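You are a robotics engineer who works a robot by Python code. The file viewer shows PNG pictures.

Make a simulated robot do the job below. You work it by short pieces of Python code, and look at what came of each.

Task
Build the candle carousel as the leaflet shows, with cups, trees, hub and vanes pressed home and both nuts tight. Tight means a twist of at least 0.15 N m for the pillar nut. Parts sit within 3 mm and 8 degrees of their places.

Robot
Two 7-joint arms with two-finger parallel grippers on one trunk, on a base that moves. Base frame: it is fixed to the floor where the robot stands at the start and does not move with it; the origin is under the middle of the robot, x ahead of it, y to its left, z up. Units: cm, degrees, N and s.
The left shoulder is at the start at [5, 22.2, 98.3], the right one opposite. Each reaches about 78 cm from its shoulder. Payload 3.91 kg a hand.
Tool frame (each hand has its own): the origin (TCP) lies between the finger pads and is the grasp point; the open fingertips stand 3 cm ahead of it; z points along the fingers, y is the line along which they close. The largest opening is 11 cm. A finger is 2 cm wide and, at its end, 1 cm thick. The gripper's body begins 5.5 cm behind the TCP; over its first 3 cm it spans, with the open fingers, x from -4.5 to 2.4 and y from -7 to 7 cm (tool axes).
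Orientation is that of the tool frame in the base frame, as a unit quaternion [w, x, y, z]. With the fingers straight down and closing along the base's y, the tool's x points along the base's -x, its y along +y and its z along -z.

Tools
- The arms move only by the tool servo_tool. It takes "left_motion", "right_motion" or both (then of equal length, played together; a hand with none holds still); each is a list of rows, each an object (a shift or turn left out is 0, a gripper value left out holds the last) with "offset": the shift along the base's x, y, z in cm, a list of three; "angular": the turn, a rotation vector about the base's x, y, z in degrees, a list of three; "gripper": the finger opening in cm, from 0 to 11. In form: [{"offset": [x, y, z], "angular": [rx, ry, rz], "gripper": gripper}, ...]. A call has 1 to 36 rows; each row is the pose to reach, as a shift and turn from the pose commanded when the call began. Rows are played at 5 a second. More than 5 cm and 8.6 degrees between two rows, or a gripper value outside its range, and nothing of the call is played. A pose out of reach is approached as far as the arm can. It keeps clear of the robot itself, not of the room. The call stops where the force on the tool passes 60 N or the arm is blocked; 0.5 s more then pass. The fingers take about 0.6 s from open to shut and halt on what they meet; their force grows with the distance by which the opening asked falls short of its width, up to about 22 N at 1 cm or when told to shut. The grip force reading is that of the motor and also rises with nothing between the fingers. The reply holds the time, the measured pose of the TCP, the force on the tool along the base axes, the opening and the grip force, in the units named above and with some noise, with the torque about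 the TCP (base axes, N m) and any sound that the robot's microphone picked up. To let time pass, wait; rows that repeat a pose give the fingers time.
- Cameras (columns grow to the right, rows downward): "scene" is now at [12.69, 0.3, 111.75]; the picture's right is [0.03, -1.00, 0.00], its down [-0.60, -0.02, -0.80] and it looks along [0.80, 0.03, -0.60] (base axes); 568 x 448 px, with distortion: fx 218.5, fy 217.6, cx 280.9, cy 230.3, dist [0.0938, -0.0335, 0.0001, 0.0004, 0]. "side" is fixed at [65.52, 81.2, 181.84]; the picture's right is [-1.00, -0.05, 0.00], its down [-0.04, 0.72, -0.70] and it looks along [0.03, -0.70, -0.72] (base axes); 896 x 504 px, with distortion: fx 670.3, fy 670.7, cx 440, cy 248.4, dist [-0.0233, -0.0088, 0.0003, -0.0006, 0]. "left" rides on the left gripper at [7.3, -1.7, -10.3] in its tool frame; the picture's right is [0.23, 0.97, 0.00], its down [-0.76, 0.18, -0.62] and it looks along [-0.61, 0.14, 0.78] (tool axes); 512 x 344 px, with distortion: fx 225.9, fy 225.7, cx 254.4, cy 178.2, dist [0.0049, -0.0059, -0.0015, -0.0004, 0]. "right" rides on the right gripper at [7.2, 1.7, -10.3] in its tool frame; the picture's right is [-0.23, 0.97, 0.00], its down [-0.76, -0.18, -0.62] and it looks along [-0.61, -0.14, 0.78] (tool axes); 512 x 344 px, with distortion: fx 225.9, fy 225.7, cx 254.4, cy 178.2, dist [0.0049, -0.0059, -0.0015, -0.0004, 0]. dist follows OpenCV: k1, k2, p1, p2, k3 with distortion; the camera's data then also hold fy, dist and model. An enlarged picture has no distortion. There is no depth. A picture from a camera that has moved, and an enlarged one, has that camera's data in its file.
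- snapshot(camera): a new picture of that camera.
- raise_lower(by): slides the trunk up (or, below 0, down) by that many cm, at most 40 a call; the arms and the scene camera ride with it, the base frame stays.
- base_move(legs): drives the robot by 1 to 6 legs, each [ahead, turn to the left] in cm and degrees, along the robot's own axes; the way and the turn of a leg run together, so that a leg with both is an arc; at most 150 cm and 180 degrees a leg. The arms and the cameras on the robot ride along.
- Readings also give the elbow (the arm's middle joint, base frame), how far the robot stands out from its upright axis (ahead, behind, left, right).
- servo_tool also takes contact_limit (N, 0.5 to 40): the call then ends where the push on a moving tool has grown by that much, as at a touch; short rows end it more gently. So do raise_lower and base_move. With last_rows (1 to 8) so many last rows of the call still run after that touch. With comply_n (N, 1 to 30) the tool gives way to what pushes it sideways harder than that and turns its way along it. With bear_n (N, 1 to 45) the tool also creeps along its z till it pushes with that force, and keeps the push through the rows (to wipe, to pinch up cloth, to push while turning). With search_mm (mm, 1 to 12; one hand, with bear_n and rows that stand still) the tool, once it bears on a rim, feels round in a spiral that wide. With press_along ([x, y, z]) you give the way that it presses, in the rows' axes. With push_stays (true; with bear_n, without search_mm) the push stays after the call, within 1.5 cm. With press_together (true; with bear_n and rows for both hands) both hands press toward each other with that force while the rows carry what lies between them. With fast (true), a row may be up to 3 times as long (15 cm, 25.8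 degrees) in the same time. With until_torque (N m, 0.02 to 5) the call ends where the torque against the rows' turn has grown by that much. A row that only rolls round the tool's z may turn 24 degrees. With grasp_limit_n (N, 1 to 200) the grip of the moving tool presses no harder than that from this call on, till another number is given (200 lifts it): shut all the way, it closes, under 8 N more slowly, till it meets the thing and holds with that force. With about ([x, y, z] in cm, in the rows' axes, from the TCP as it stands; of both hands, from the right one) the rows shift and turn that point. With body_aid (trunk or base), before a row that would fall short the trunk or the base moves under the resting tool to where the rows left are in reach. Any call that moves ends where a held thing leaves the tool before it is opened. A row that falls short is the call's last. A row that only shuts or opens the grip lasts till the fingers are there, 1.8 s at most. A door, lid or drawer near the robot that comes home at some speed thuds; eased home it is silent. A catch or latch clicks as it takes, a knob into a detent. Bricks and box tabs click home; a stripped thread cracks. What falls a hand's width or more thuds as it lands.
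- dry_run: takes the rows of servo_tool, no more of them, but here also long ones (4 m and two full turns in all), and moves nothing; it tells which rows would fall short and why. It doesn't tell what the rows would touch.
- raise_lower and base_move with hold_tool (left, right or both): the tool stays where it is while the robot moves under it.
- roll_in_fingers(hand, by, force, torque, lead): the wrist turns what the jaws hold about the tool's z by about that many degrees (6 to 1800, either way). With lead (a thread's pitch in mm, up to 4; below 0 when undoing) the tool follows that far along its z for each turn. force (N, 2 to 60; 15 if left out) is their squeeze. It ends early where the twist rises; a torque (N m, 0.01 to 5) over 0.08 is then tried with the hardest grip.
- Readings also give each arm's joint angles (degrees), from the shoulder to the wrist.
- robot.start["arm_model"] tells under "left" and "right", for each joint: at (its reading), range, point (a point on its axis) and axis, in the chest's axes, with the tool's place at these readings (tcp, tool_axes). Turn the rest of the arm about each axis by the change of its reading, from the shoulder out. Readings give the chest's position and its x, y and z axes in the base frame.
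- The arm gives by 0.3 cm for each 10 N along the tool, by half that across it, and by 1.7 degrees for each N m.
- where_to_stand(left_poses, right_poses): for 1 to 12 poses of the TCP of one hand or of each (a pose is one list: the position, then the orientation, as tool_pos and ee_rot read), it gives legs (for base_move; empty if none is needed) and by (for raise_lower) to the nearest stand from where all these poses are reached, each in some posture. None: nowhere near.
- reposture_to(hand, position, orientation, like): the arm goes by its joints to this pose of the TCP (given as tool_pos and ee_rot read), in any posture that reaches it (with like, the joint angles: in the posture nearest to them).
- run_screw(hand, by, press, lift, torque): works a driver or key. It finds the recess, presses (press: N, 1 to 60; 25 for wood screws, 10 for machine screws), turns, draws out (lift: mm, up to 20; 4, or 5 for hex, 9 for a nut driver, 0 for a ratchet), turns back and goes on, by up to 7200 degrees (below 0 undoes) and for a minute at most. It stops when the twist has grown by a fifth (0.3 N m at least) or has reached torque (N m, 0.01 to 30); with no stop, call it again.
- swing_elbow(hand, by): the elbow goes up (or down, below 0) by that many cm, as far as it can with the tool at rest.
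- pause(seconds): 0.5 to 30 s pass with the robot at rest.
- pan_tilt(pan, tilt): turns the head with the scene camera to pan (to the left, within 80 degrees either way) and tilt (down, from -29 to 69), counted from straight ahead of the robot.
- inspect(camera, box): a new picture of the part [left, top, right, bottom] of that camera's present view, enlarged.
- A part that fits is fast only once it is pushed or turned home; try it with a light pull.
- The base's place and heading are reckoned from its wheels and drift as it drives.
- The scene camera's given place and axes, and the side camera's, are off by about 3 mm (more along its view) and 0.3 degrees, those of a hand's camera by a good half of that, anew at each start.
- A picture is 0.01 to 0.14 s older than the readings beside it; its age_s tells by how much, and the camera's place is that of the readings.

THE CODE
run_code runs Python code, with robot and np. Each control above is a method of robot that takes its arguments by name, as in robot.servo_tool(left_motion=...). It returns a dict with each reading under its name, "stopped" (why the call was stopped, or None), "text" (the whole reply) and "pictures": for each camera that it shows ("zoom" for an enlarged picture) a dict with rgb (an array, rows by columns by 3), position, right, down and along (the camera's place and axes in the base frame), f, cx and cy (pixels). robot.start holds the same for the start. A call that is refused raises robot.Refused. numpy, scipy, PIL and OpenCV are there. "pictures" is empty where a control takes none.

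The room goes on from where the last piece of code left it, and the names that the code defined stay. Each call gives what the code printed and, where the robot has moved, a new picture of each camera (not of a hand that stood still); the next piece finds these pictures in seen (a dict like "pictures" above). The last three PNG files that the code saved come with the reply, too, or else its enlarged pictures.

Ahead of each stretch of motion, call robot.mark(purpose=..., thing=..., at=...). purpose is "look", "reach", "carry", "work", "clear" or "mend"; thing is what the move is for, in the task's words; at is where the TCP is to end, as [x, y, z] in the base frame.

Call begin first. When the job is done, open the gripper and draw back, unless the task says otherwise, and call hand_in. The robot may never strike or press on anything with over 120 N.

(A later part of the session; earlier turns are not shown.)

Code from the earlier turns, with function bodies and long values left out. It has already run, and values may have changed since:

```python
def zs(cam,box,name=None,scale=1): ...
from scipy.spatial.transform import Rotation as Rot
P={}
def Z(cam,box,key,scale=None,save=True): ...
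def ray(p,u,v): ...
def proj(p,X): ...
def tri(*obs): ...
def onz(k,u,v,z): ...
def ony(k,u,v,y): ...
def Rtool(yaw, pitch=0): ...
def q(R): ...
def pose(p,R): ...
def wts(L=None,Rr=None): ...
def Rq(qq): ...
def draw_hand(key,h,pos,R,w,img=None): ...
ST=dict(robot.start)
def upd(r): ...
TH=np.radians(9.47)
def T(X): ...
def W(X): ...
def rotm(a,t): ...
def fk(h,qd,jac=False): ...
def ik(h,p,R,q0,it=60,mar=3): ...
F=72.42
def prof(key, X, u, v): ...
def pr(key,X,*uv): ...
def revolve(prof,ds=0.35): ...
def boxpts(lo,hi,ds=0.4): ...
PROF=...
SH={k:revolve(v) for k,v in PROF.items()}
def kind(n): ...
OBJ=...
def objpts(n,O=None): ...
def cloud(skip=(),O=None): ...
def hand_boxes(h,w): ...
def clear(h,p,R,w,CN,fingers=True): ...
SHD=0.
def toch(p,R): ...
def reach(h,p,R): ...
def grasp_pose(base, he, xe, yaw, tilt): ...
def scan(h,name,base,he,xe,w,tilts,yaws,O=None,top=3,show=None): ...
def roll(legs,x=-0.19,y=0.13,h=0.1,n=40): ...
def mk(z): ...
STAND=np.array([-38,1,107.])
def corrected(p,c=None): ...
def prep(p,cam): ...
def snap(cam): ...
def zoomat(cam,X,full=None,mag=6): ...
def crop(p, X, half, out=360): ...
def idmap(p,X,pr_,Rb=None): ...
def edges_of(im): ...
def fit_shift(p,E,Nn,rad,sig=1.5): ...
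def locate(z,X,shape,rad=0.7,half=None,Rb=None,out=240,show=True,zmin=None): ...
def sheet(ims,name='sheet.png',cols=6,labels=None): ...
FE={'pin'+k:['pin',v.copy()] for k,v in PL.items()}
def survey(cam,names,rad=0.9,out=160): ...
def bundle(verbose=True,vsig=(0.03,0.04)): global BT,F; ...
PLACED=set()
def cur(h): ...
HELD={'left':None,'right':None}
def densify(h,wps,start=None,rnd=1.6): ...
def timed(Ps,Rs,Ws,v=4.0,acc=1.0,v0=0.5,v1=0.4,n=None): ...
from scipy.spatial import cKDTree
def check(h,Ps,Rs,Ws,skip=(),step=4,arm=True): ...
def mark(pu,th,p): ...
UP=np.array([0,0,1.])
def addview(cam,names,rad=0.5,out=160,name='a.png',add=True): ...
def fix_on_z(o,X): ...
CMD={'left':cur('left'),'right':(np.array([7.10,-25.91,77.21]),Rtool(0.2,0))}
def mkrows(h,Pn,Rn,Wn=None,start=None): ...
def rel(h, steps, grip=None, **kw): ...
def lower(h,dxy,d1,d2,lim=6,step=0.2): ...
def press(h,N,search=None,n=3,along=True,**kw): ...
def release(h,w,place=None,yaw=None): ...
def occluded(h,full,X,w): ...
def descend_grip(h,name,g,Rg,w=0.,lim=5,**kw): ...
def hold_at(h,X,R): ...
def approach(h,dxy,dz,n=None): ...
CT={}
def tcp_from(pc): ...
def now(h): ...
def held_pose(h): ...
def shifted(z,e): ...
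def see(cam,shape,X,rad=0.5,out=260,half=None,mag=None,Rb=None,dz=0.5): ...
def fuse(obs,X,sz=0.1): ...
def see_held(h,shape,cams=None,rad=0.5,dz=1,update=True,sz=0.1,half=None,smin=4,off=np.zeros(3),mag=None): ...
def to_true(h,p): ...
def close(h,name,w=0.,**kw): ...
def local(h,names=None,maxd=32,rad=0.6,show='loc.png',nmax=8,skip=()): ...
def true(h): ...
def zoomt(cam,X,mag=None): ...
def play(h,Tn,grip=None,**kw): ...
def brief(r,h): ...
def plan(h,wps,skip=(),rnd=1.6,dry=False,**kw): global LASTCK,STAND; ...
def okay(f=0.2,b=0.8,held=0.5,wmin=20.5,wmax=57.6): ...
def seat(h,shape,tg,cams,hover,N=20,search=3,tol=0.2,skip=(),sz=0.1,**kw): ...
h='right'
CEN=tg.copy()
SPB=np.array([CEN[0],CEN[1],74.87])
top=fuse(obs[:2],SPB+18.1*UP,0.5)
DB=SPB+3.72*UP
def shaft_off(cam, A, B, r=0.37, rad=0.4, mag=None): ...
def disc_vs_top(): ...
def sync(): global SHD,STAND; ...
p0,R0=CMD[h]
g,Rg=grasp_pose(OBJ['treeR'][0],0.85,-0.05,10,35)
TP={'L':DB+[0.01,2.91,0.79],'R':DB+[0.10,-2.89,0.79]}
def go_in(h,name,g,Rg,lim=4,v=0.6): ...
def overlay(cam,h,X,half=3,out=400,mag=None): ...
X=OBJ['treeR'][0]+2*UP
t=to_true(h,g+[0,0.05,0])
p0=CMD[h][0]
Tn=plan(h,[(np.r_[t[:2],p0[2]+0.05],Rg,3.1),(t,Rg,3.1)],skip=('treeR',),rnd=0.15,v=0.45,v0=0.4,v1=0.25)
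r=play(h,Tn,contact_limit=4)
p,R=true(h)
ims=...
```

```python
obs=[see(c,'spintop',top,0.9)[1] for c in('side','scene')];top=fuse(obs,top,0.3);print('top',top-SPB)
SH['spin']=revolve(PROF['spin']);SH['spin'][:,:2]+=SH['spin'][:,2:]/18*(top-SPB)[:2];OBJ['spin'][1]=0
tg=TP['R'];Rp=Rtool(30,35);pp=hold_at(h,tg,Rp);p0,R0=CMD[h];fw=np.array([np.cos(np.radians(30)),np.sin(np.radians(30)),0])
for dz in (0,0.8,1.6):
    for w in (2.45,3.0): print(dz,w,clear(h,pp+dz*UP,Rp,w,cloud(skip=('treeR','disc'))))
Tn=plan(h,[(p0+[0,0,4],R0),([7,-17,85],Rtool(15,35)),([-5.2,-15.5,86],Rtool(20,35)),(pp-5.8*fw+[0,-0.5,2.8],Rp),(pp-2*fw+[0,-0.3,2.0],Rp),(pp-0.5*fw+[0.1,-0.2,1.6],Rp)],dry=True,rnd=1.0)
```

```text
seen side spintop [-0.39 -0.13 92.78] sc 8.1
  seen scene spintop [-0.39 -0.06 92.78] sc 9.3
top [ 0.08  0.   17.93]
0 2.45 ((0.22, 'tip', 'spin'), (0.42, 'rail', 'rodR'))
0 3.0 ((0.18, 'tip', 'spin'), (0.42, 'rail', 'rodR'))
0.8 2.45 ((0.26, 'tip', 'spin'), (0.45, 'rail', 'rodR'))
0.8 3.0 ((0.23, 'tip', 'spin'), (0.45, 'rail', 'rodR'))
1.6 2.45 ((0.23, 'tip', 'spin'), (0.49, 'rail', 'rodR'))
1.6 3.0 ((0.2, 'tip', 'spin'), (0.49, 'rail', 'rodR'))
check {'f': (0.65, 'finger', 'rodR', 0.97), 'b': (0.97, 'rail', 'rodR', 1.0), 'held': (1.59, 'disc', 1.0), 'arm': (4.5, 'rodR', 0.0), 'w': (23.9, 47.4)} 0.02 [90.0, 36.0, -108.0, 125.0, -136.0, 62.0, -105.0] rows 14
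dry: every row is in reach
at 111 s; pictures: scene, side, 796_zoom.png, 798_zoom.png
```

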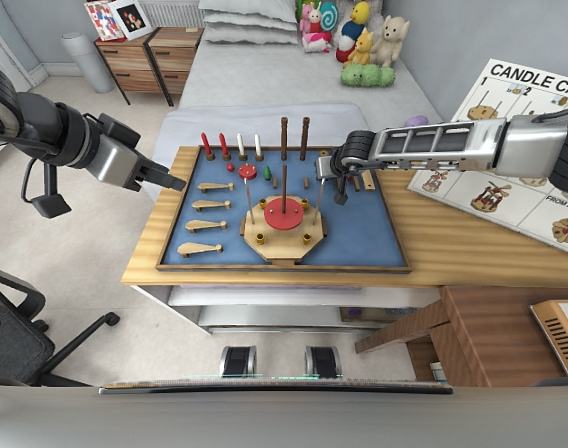

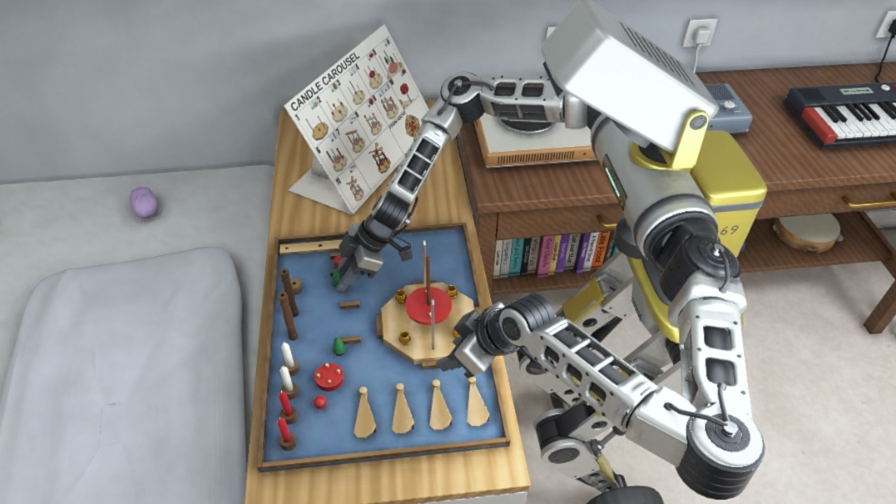

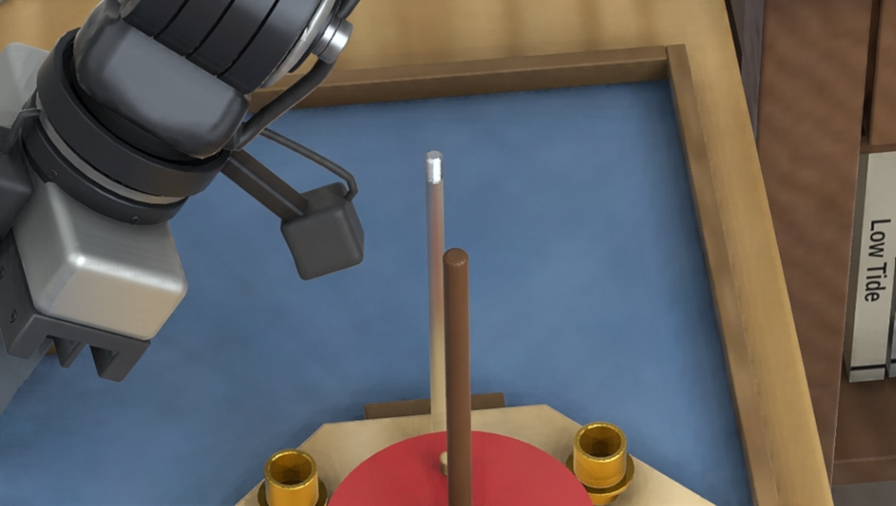

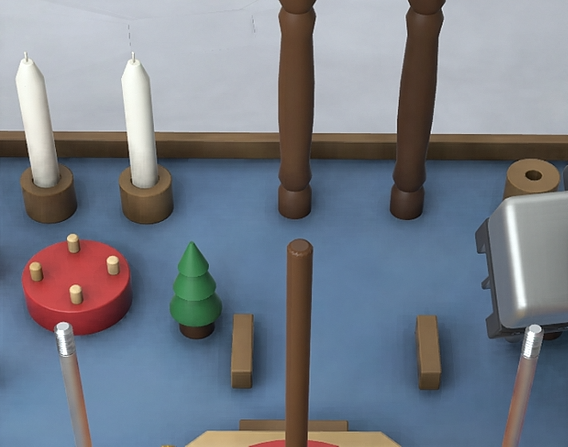

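```python
mark('carry','tree',pp);r=play(h,Tn);local(h,maxd=40,show=None)
a,ims=see_held(h,'tree',[h,'left','side'],mag=2.5,dz=2.5,sz=0.2,update=False,smin=4.5);b,ob=see(h,'pin',tg);b2,ob2=see('left','pin',tg);print(a-tg,b-tg,b2-tg)
X=tg+2.5*UP;sheet([crop(zoomt(c,X,m),X,3.6,400)['rgb'] for c,m in((h,2),('side',6),('left',4))],'b.png');sheet(ims+[ob['im'],ob2['im']],'a.png')
```

```text
t 114.4 right [-2.23 -4.27 84.32] yaw 29.8 tilt 34.4 F [ 0.5  0.2 -0.8] M [ 0.    0.   -0.01] open 2.42 grip 22.2 q [90, 36, -108, 125, -135, 62, -106]
   miss [-0.09 -0.03  0.14]
local right [-0.01  0.03  0.08 -0.09  0.19 -0.11] {'cupFR': 0.03, 'cupNL': 0.07, 'vane3': 0.01, 'vane4': 0.04, 'vane2': 0.03, 'nutR': 0.02} dropped []
  seen right tree [-0.66 -3.29 81.1 ] sc 8.2
  seen left tree [-0.8 -3.8 81.1] sc 6.4
  seen side tree [-0.89 -3.56 81.1 ] sc 3.3
held [-0.96 -3.43 81.23] in tool [ 0.45 -0.07  3.43] was [0.48 0.   3.57]
  seen right pin [-0.33 -2.9  79.38] sc 6.0
  seen left pin [-0.39 -2.98 79.38] sc 5.3
[-0.58 -0.46  1.85] [0.05 0.07 0.  ] [-0.   -0.01  0.  ]
at 114 s; pictures: scene, right, side, b.png, a.png
```

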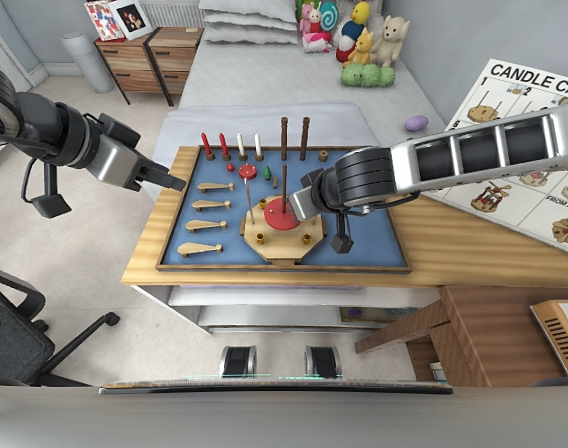

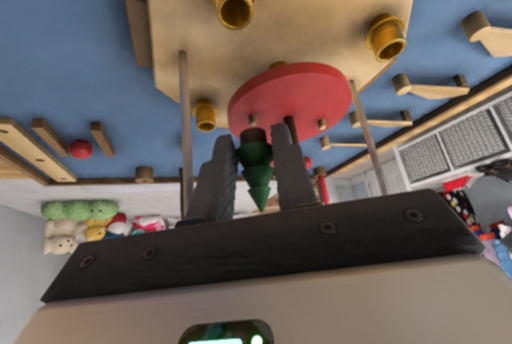

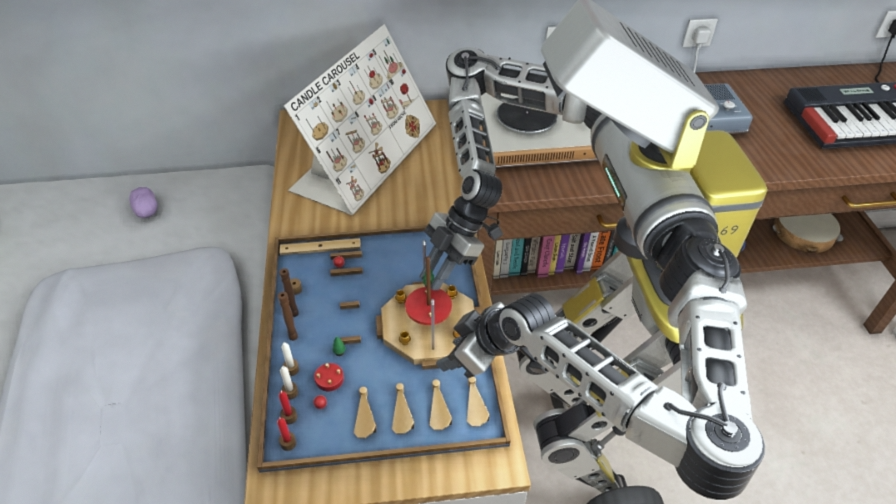

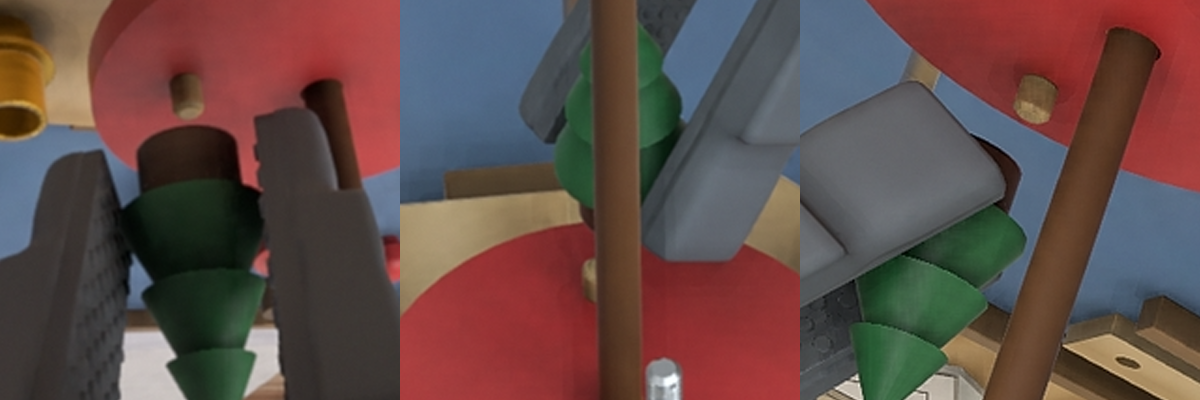

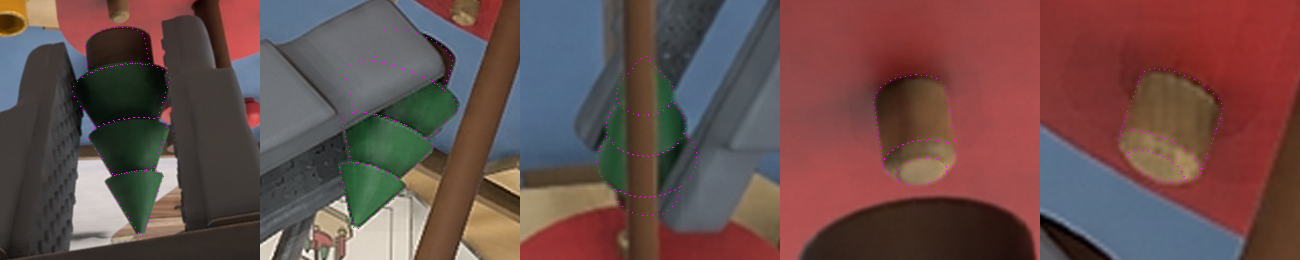

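```python
a,ims=see_held(h,'tree',[h,'left'],mag=2.5,dz=2.5,sz=0.2,smin=4.5)
mark('work','tree',pp);approach(h,(tg+[0.02,0.03,0]-a)[:2],a[2]-tg[2]-0.9,n=4);local(h,maxd=40,show=None)
a,ims=see_held(h,'tree',[h,'left'],mag=2.5,dz=2.5,sz=0.2,smin=4.5);print(a-tg)
X=tg+2.0*UP;sheet([crop(zoomt(c,X,m),X,3.0,400)['rgb'] for c,m in((h,2),('side',6),('left',4))],'b.png');sheet(ims,'a.png')
```

```text
seen right tree [-0.66 -3.29 81.1 ] sc 8.3
  seen left tree [-0.8 -3.8 81.1] sc 6.4
held [-0.96 -3.43 81.23] in tool [ 0.45 -0.07  3.43] was [0.48 0.   3.57]
t 115.5 right [-1.77 -3.87 83.46] yaw 29.8 tilt 34.4 F [ 1.   0.  -0.6] M [-0.01  0.03  0.  ] open 2.42 grip 22.0 q [89, 34, -108, 123, -136, 61, -106]
   miss [-0.22 -0.12  0.23]
local right [ 0.07  0.09  0.03 -0.19  0.05 -0.19] {'cupFR': 0.01, 'cupNL': 0.06, 'vane3': 0.01, 'vane4': 0.03, 'vane2': 0.02, 'vane1': 0.01} dropped []
  seen right tree [-0.52 -2.98 80.33] sc 8.2
  seen left tree [-0.42 -2.93 80.33] sc 4.5
held [-0.48 -2.97 80.32] in tool [ 0.48 -0.04  3.43] was [ 0.45 -0.07  3.43]
[-0.1   0.    0.94]
at 116 s; pictures: scene, right, side, b.png, a.png
```

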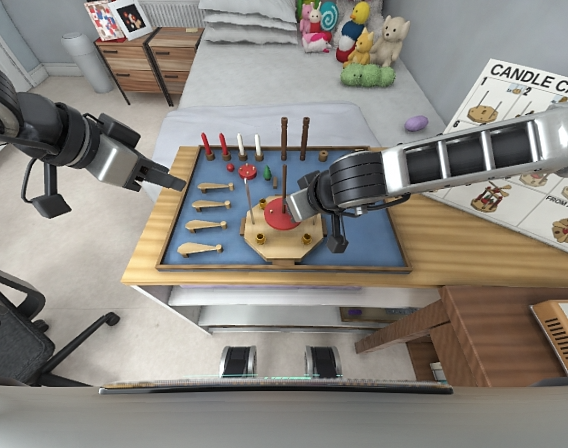

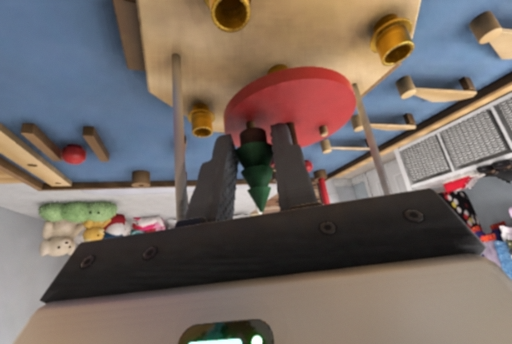

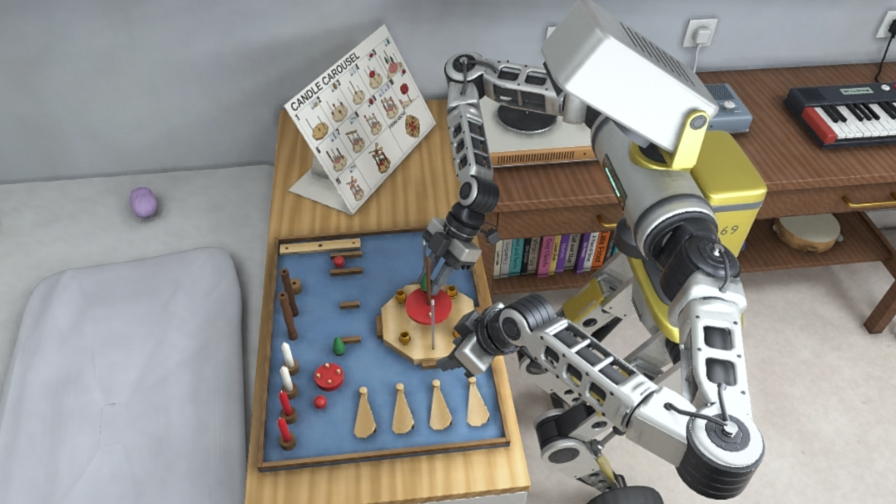

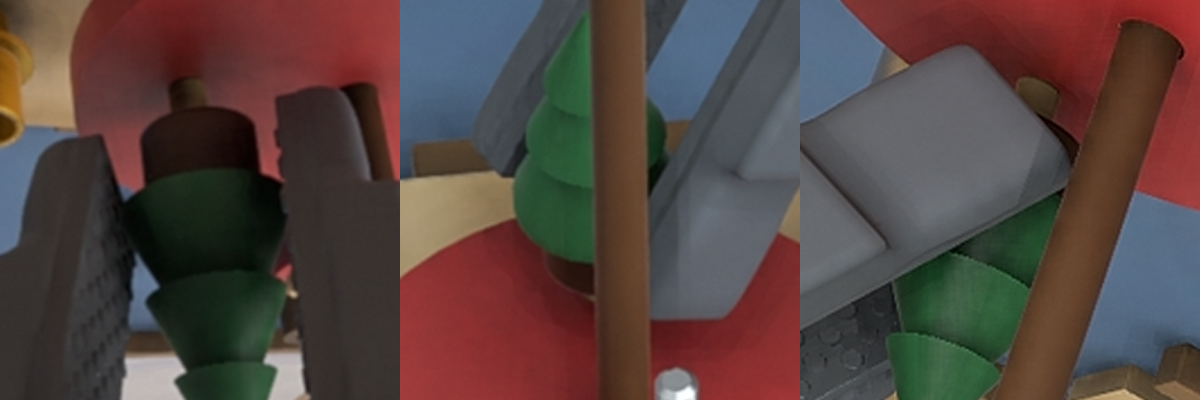

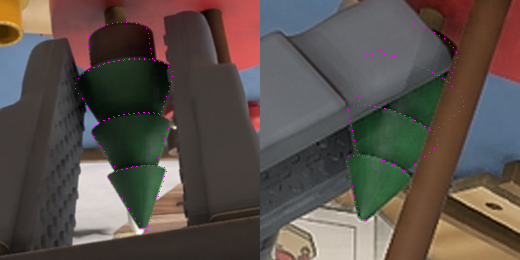

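```python
r=press(h,14,search=2);local(h,maxd=40,show=None)
a,ims=see_held(h,'tree',[h,'left'],mag=2.5,dz=2.5,sz=0.3,smin=4.5);print(a-tg)
X=tg+2.0*UP;sheet([crop(zoomt(c,X,m),X,3.6,400)['rgb'] for c,m in((h,2),('side',6),('left',4))],'b.png')
```

```text
t 129.6 right [-1.88 -3.93 82.27] yaw 30.0 tilt 37.2 F [-0.8 -0.9  1.3] M [-0.01  0.01  0.05] open 2.42 grip 21.7 q [85, 37, -108, 124, -142, 58, -104]
   >> the right tool went since the first touch: [-0.15, -0.13, -0.12] | stopped in row 3 (right hand): it sank and bears again, or is held from two sides; the commanded pose is now the measured one
   foot [-0.48 -2.93 79.28]
local right [-0.06  0.01  0.02 -0.15 -0.02  0.01] {'cupFR': 0.01, 'cupNL': 0.01, 'vane3': 0.01, 'vane4': 0.01} dropped ['vane1']
  seen right tree [-0.69 -3.04 79.26] sc 7.6
  seen left tree [-0.62 -2.93 79.26] sc 4.5
held [-0.62 -3.01 79.24] in tool [ 0.5  -0.03  3.43] was [ 0.48 -0.04  3.43]
[-0.24 -0.04 -0.14]
at 130 s; pictures: scene, right, side, b.png
```

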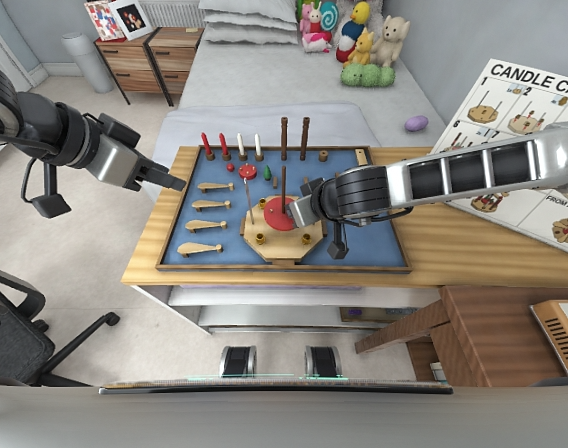

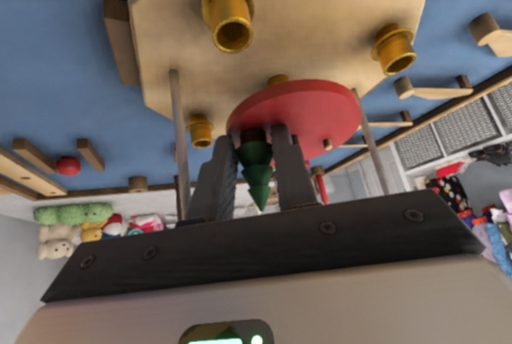

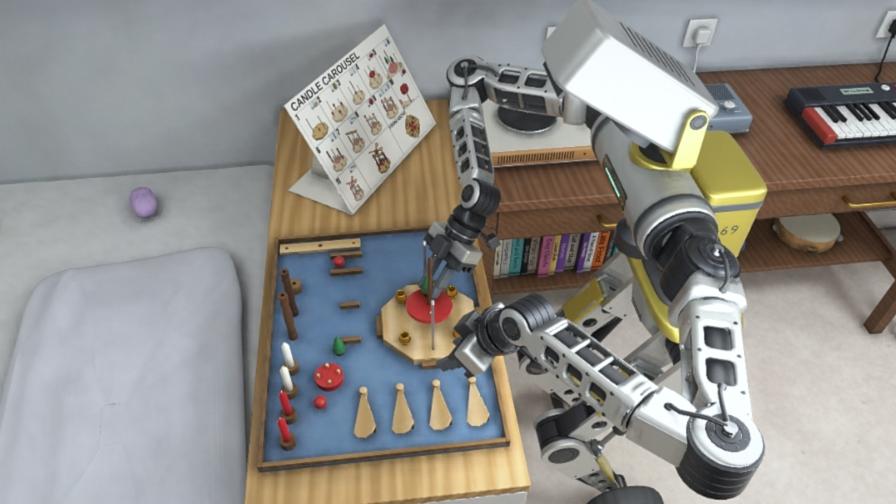

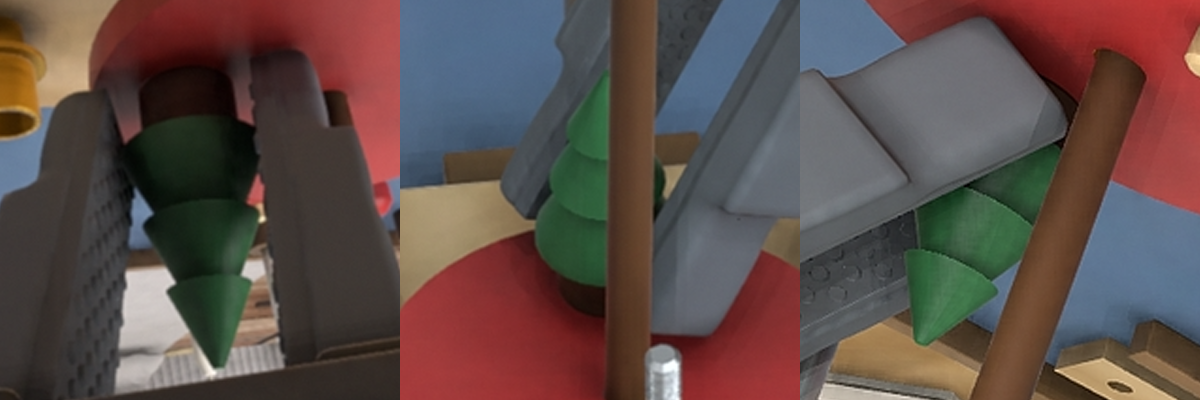

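```python
X=a+0.3*UP
ims=[crop(zoomt(h,X,4),X,2.6,520)['rgb'],crop(zoomt('left',X,6),X,2.6,520)['rgb'],crop(zoomt('side',X,6),X,2.6,520)['rgb']];sheet(ims,'b.png')
obs=[see(c,'spintop',top,0.9)[1] for c in('side','scene')];t2=fuse(obs,top,0.3);print('top',t2-SPB)
ob=[see(c,'pin',TP['L'],0.6)[1] for c in('scene','left',h)];print(fuse([o for o in ob if o['sc']>5],TP['L'],0.3)-DB)
p,R=true(h);print(clear(h,p,R,2.42,cloud(skip=('treeR','disc'))),'corner',p+R.apply([1,1.2,3]),p+R.apply([1,-1.2,3]))
Y_=FE['rodR'][1];sheet([overlay('side',h,Y_-UP,3.5),overlay('scene',h,Y_-UP,3.5)],'a.png')
```

```text
seen side spintop [-0.76  0.1  92.8 ] sc 6.9
  seen scene spintop [-0.82  0.1  92.8 ] sc 9.1
top [-0.28  0.17 17.9 ]
  seen scene pin [-0.37  2.9  79.38] sc 8.1
  seen left pin [-0.36  2.22 79.38] sc 8.1
  seen right pin [ 0.24  3.7  79.38] sc 7.8
[-0.21  2.93  1.21]
((0.37, 'tip', 'spin'), (0.91, 'rail', 'rodR')) corner [-1.8  -2.27 79.33] [-0.61 -4.35 79.25]
at 130 s; pictures: b.png, a.png
```

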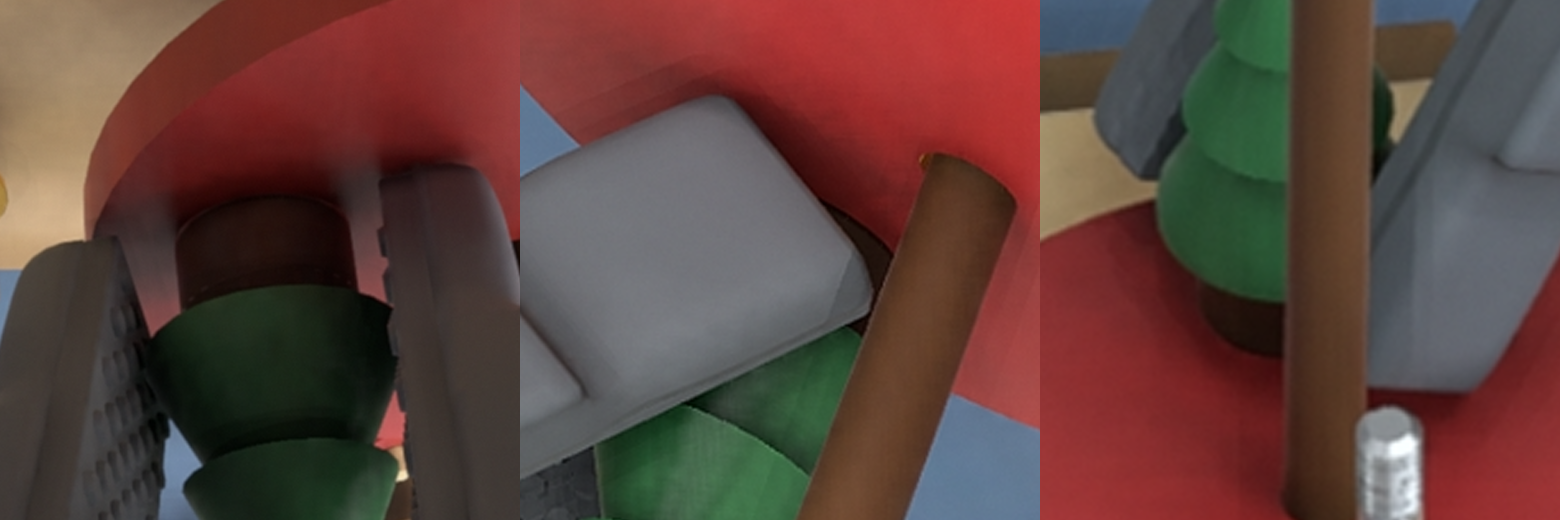

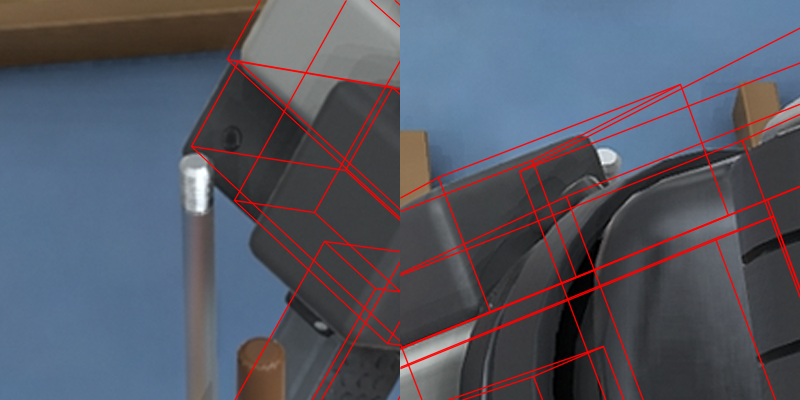

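```python
mark('mend','tree',CMD[h][0]+[0.2,0.1,0.65])
OBJ['treeR'][0]=tg.copy();PLACED.add('treeR');HELD[h]=None
p0,R0=CMD[h];Pn=np.array([p0,p0+[0.1,0.05,0.35],p0+[0.2,0.1,0.65]]);r=play(h,(Pn,Rot.concatenate([R0]*3),np.array([3.0,3.0,3.0])),grip=True)
local(h,maxd=40,show=None)
ob=[see(c,'tree',tg,0.6,mag=2.5,dz=2.5)[1] for c in(h,'left')];Xt=fuse([o for o in ob if o['sc']>4],tg,0.3);print('tree',Xt-tg)
p,R=true(h);print('rim in tool',R.inv().apply(Xt+1.35*UP-p),'corner over foot',(p+R.apply([1,0,3])-Xt)[2])
o2=[see(c,'pin',TP['L'],0.6)[1] for c in('scene','left',h)];print('pinL',fuse([o for o in o2 if o['sc']>5],TP['L'],0.3)-DB)
X=tg+2.0*UP;sheet([crop(zoomt(c,X,m),X,3.6,400)['rgb'] for c,m in((h,2),('side',6),('left',4))],'b.png')
```

```text
t 130.9 right [-1.67 -3.89 82.62] yaw 30.0 tilt 37.2 F [-0.  -0.7 -0.3] M [-0.01 -0.04  0.01] open 3.03 grip 0.1 q [86, 36, -108, 124, -141, 58, -104]
   miss [ 0.01 -0.05 -0.3 ]
local right [ 0.06  0.12 -0.12 -0.09  0.13  0.13] {'cupFR': 0.04, 'cupNL': 0.05, 'vane3': 0.01, 'vane4': 0.03, 'vane2': 0.01, 'vane1': 0.01, 'nutR': 0.03} dropped []
  seen right tree [-0.78 -3.17 79.38] sc 8.0
  seen left tree [-0.56 -2.94 79.38] sc 3.9
tree [-0.08 -0.07 -0.11]
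rim in tool [ 0.04 -0.06  2.6 ] corner over foot 0.45023819259577635
  seen scene pin [-0.3   2.87 79.38] sc 8.3
  seen left pin [-0.27  2.69 79.38] sc 8.1
  seen right pin [-0.16  3.01 79.38] sc 8.0
pinL [0.12 2.93 0.89]
at 131 s; pictures: scene, right, side, b.png
```

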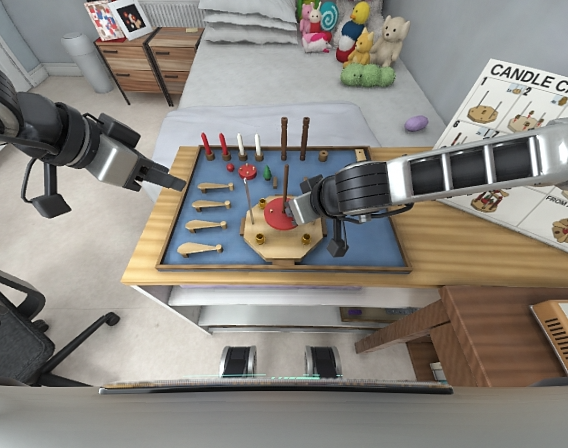

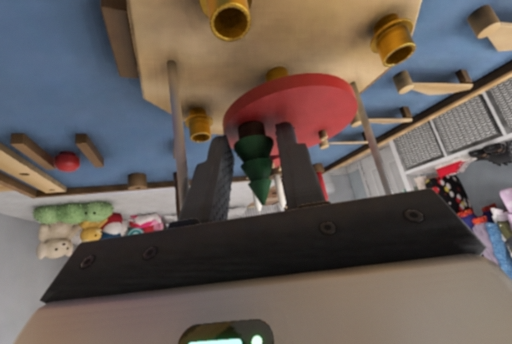

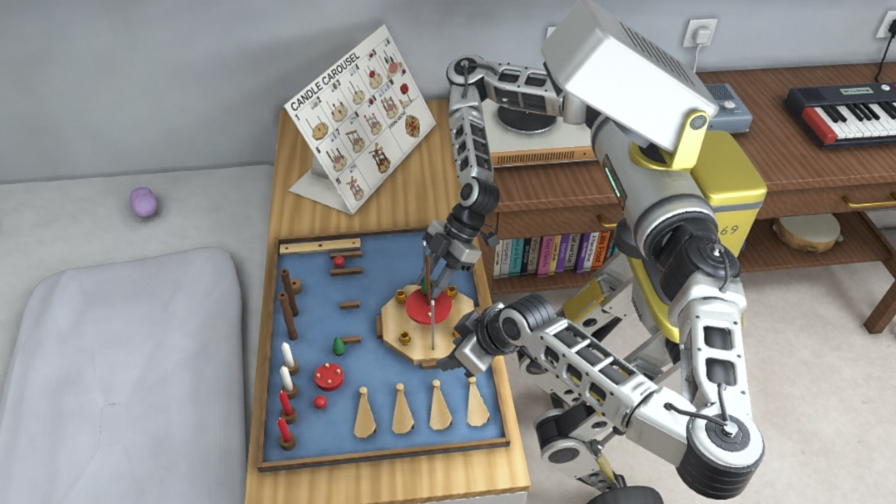

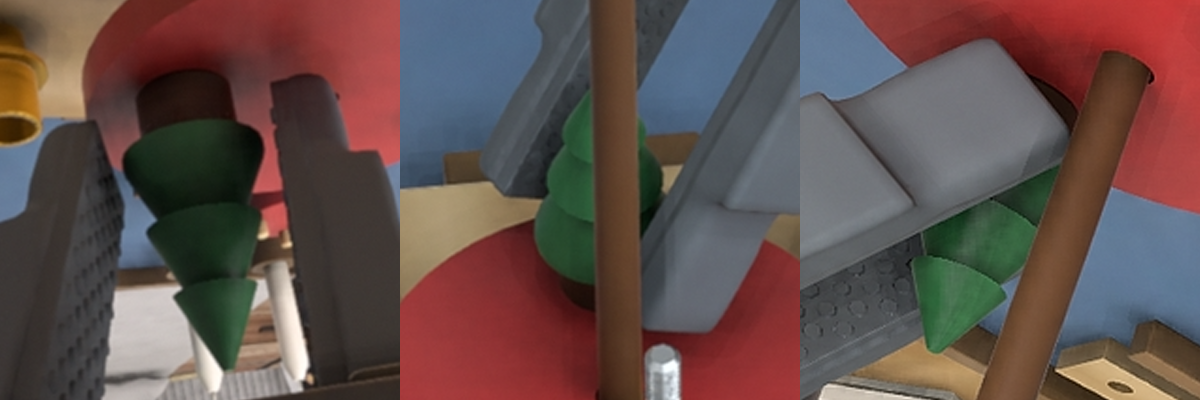

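```python
OBJ['treeR'][0]=Xt.copy();close(h,'treeR');mark('work','tree',CMD[h][0]-0.3*UP)
r=press(h,16,n=5);local(h,maxd=40,show=None)
a,ims=see_held(h,'tree',[h,'left'],mag=2.5,dz=2.5,sz=0.3,smin=4.5);print(a-tg)
o2=[see(c,'pin',TP['L'],0.6)[1] for c in('scene','left',h)];print('pinL',fuse([o for o in o2 if o['sc']>5],TP['L'],0.3)-DB)
X=tg+2.0*UP;sheet([crop(zoomt(c,X,m),X,3.6,400)['rgb'] for c,m in((h,2),('side',6),('left',4))],'b.png')
```

```text
t 131.5 right [-1.73 -3.85 82.81] yaw 30.0 tilt 37.2 F [ 0.5 -0.2  0.1] M [-0.02 -0.03  0.  ] open 2.41 grip 22.0 q [86, 36, -108, 124, -141, 58, -104]
local right [ 0.06 -0.07 -0.03 -0.1  -0.01 -0.1 ] {'cupFR': 0.01, 'cupNL': 0.02, 'vane3': 0.0, 'vane4': 0.02} dropped []
   in tool [ 0.9  -0.13  3.78]
t 132.8 right [-1.61 -3.95 82.24] yaw 29.8 tilt 38.0 F [ 0.1 -8.  15.9] M [ 0.04 -0.19 -0.09] open 2.38 grip 22.4 q [84, 37, -108, 123, -144, 58, -104]
   >> heard: snap
   foot [-0.38 -3.18 78.76]
local right [ 0.07  0.01 -0.04 -0.18  0.01 -0.02] {'cupFR': 0.0, 'cupNL': 0.03, 'vane3': 0.01, 'vane4': 0.02} dropped ['vane1']
  seen right tree [ 0.19 -3.45 78.75] sc 4.7
  seen left tree [-0.09 -4.   78.75] sc 4.2
held [-0.11 -3.56 78.84] in tool [ 0.82 -0.52  3.7 ] was [0.9  0.   3.78]
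[ 0.27 -0.59 -0.54]
  seen scene pin [ 0.19  2.75 79.38] sc 7.1
  seen left pin [ 0.09  1.85 79.38] sc 4.0
  seen right pin [ 0.98  3.89 79.38] sc 4.4
pinL [0.54 2.82 0.95]
at 133 s; pictures: scene, right, side, b.png
```

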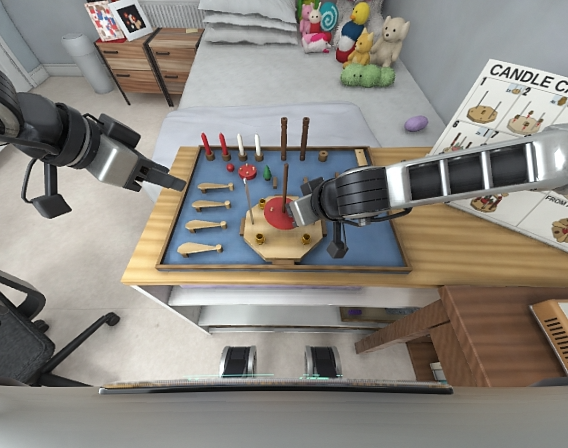

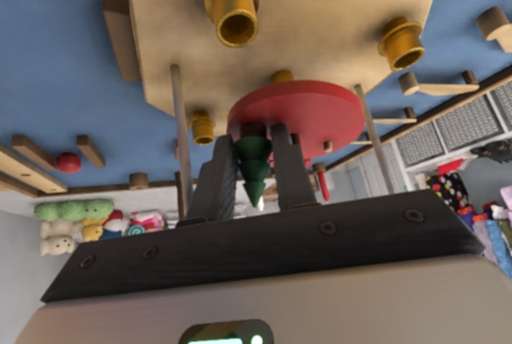

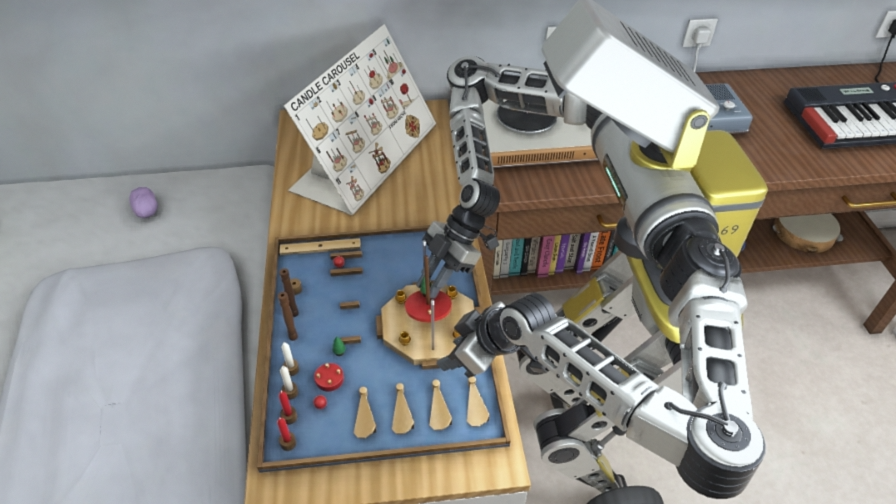

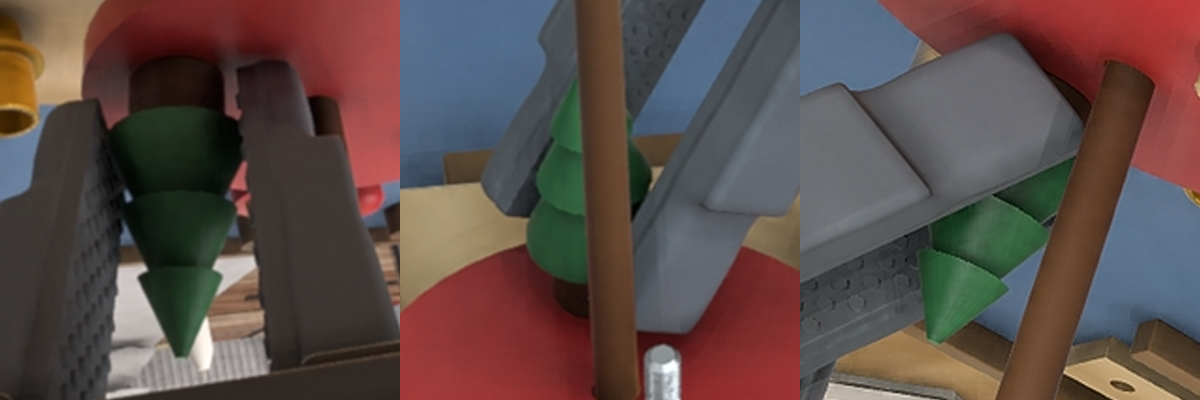

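```python
mark('clear','tree',CMD[h][0]-5*fw+3*UP);OBJ['treeR'][0]=tg.copy();HELD[h]=None
p0,R0=CMD[h];Pn=np.array([p0+[0,0,0.3],p0+[-0.05,0,0.6],p0-0.8*fw+1.3*UP,p0-2.3*fw+2.3*UP,p0-4.2*fw+3.3*UP,p0-5.2*fw+4.0*UP])
r=play(h,(Pn,Rot.concatenate([R0]*6),np.array([3.0]*6)),grip=True);local(h,maxd=40,show=None)
ob=[see(c,'tree',tg,0.7,mag=2.5,dz=2.5)[1] for c in(h,'left','side')];Xt=fuse([o for o in ob if o['sc']>4],tg,0.3);print('tree',Xt-DB)
o2=[see(c,'pin',TP['L'],0.8)[1] for c in('scene','left',h)];Xp=fuse([o for o in o2 if o['sc']>5],TP['L'],0.3);print('pinL',Xp-DB)
obs=[see(c,'spintop',top,0.9)[1] for c in('side','scene')];t2=fuse(obs,top,0.3);print('top',t2-SPB)
sheet([o['im'] for o in ob+o2],'a.png')
```

```text
t 134.4 right [-6.22 -6.56 85.4 ] yaw 29.9 tilt 37.0 F [0.5 1.1 0. ] M [ 0.05 -0.01 -0.02] open 2.99 grip 0.0 q [88, 44, -107, 136, -141, 64, -102]
   miss [-0.11 -0.01 -0.84]
local right [ 0.03 -0.09 -0.12 -0.05  0.23  0.14] {'cupNR': 0.01, 'cupFR': 0.05, 'cupNL': 0.03, 'vane4': 0.03, 'vane3': 0.01, 'vane2': 0.01, 'nutR': 0.03} dropped []
  seen right tree [-1.24 -3.19 79.38] sc 6.3
  seen left tree [-1.05 -2.86 79.38] sc 6.4
  seen side tree [-0.96 -2.94 79.38] sc 4.2
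tree [-0.48 -2.98  0.68]
  seen scene pin [-0.16  2.78 79.38] sc 8.8
  seen left pin [-0.05  2.63 79.38] sc 8.0
  seen right pin [-0.    2.91 79.38] sc 8.1
pinL [0.31 2.86 0.87]
  seen side spintop [-0.86 -0.41 92.8 ] sc 7.8
  seen scene spintop [-0.96 -0.37 92.8 ] sc 8.8
top [-0.39 -0.32 17.9 ]
at 134 s; pictures: scene, right, side, a.png
```

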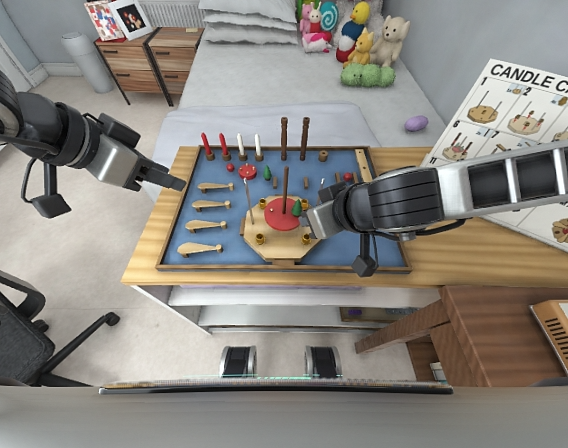

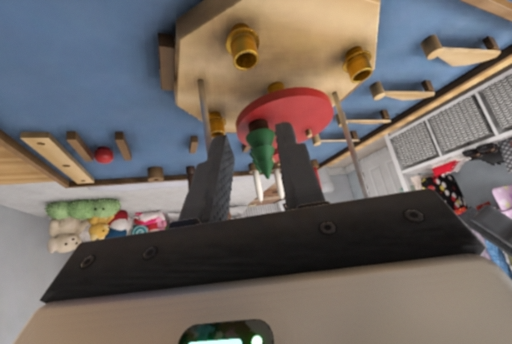

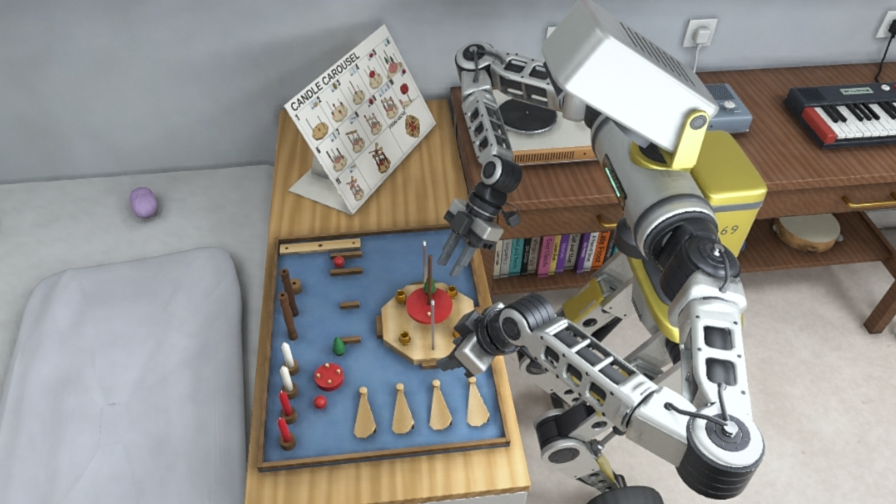

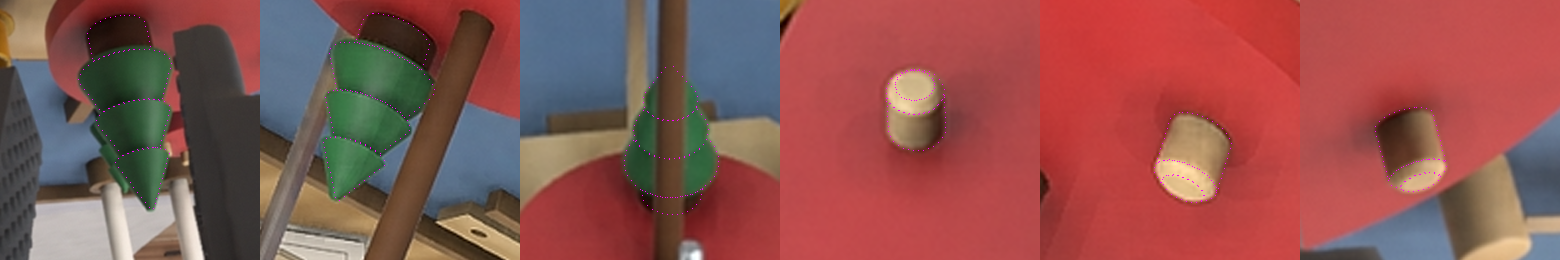

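```python
CMD[h]=(cur(h)[0],cur(h)[1]);top=t2;TP['L']=Xp.copy();OBJ['treeR'][0]=Xt.copy();OBJ['disc'][1]=-7.7
def lean_spin():
    SH['spin']=revolve(PROF['spin']);SH['spin'][:,:2]+=SH['spin'][:,2:]/18*(top-SPB)[:2]
lean_spin()
def rim_pose(base,yaw,tilt,xr=0.05,zr=2.6):
    R=Rtool(yaw,tilt);return np.array(base)+1.35*UP-R.apply([xr,0,zr]),R
CN=cloud(skip=('treeL','disc'))
for t in (35,38,41,44):
    for xr in (-0.2,0.05):
        res=[]
        for y in range(-50,-10,3):
            f,b=clear('right',*rim_pose(TP['L'],y,t,xr),2.9,CN);res.append((round(min(f[0],b[0]*0.7),2),t,y,f,b))
        m=max(res);print(xr,m,'corner',round((rim_pose([0,0,0],0,t,xr)[0]+Rtool(0,t).apply([1,0,3]))[2],2),reach('right',*rim_pose(TP['L'],m[2],t,xr))[0].round())
CN=cloud(skip=('treeL',))
for hh,ys in (('right',(35,45,55,65)),('left',(15,25,35))):
    for t in (38,41):
        for y in ys:
            p,R=rim_pose(OBJ['treeL'][0],y,t,-0.1);qd,e,pts=reach(hh,p,R);pw=Rot.from_euler('z',SHD,degrees=True).apply(pts)+STAND
            print(hh,t,y,clear(hh,p,R,3.2,CN),qd.round(),round(e,2),'arm',round(cKDTree(CN[0]).query(np.linspace(pw[3],pw[5],12))[0].min()-5,1))
```

```text
-0.2 (0.17, 35, -11, (0.17, 'finger', 'spin'), (1.49, 'box', 'spin')) corner 0.33 [  76.    7.  -96.  106. -138.   99.  -70.]
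0.05 (0.15, 35, -17, (0.15, 'tip', 'spin'), (0.88, 'rail', 'rodL')) corner 0.48 [  77.    5.  -97.  103. -136.  101.  -65.]
-0.2 (0.19, 38, -11, (0.19, 'tip', 'spin'), (1.95, 'box', 'spin')) corner 0.3 [  75.    7.  -97.  106. -142.  100.  -69.]
0.05 (0.17, 38, -14, (0.17, 'tip', 'spin'), (1.52, 'rail', 'rodL')) corner 0.45 [  76.    5.  -97.  105. -141.  101.  -67.]
-0.2 (0.27, 41, -38, (0.27, 'tip', 'spin'), (0.41, 'rail', 'rodL')) corner 0.26 [  77.   -5.  -99.   90. -133.  111.  -48.]
0.05 (0.19, 41, -11, (0.19, 'tip', 'spin'), (2.15, 'rail', 'rodL')) corner 0.42 [  74.    6.  -98.  107. -146.  102.  -69.]
-0.2 (0.29, 44, -38, (0.29, 'tip', 'spin'), (0.78, 'rail', 'rodL')) corner 0.23 [  78.   -7. -102.   89. -133.  112.  -47.]
0.05 (0.19, 44, -11, (0.19, 'tip', 'spin'), (2.54, 'rail', 'rodL')) corner 0.4 [  73.    6.  -99.  107. -149.  104.  -68.]
right 38 35 ((0.24, 'tip', 'rails'), (-0.57, 'cam', 'disc')) [  68.   10.  -87.   63. -127.   44. -151.] 0.0 arm -1.0
right 38 45 ((0.56, 'tip', 'rails'), (1.23, 'cam', 'cupR')) [  71.   11.  -93.   60. -110.   38. -169.] 0.0 arm 0.7
right 38 55 ((0.9, 'tip', 'rails'), (1.66, 'cam', 'cupR')) [  67.   10.  -83.   55. -102.   42.  166.] 0.0 arm 1.7
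right 38 65 ((1.26, 'tip', 'rails'), (3.53, 'cam', 'cupR')) [  75.    8. -101.   47.  -69.   38.  142.] 0.0 arm 3.7
right 41 35 ((0.19, 'tip', 'rails'), (-0.79, 'cam', 'disc')) [  66.   11.  -87.   66. -131.   42. -148.] 0.01 arm -1.6
right 41 45 ((0.52, 'tip', 'rails'), (0.4, 'cam', 'cupR')) [  67.   12.  -87.   63. -117.   38. -169.] 0.0 arm 0.0
right 41 55 ((0.86, 'tip', 'rails'), (0.91, 'cam', 'cupR')) [  66.   12.  -82.   57. -102.   39.  166.] 0.0 arm 1.5
right 41 65 ((1.19, 'finger', 'rails'), (3.3, 'cam', 'cupR')) [  75.    9. -101.   49.  -66.   35.  139.] 0.0 arm 3.7
left 38 15 ((-0.26, 'tip', 'rails'), (-0.94, 'cam', 'disc')) [  73.    7.  -98.   66. -142.   69.  -91.] 0.0 arm -1.3
left 38 25 ((0.0, 'tip', 'rails'), (0.04, 'wrist', 'spin')) [  74.    2.  -99.   59. -139.   74.  -84.] 0.0 arm -0.6
left 38 35 ((0.24, 'tip', 'rails'), (1.02, 'cam', 'cupR')) [  74.   -4. -100.   50. -136.   77.  -79.] 0.0 arm -0.7
left 41 15 ((-0.29, 'tip', 'rails'), (-1.15, 'cam', 'disc')) [  72.    7.  -98.   67. -146.   70.  -88.] 0.0 arm -2.0
left 41 25 ((-0.04, 'tip', 'rails'), (-0.58, 'wrist', 'spin')) [  73.    2. -100.   60. -143.   75.  -82.] 0.0 arm -1.2
left 41 35 ((0.19, 'tip', 'rails'), (0.21, 'cam', 'cupR')) [  73.   -4. -101.   50. -139.   78.  -77.] 0.01 arm -1.4
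at 134 s; pictures: none, as the robot has not moved
```

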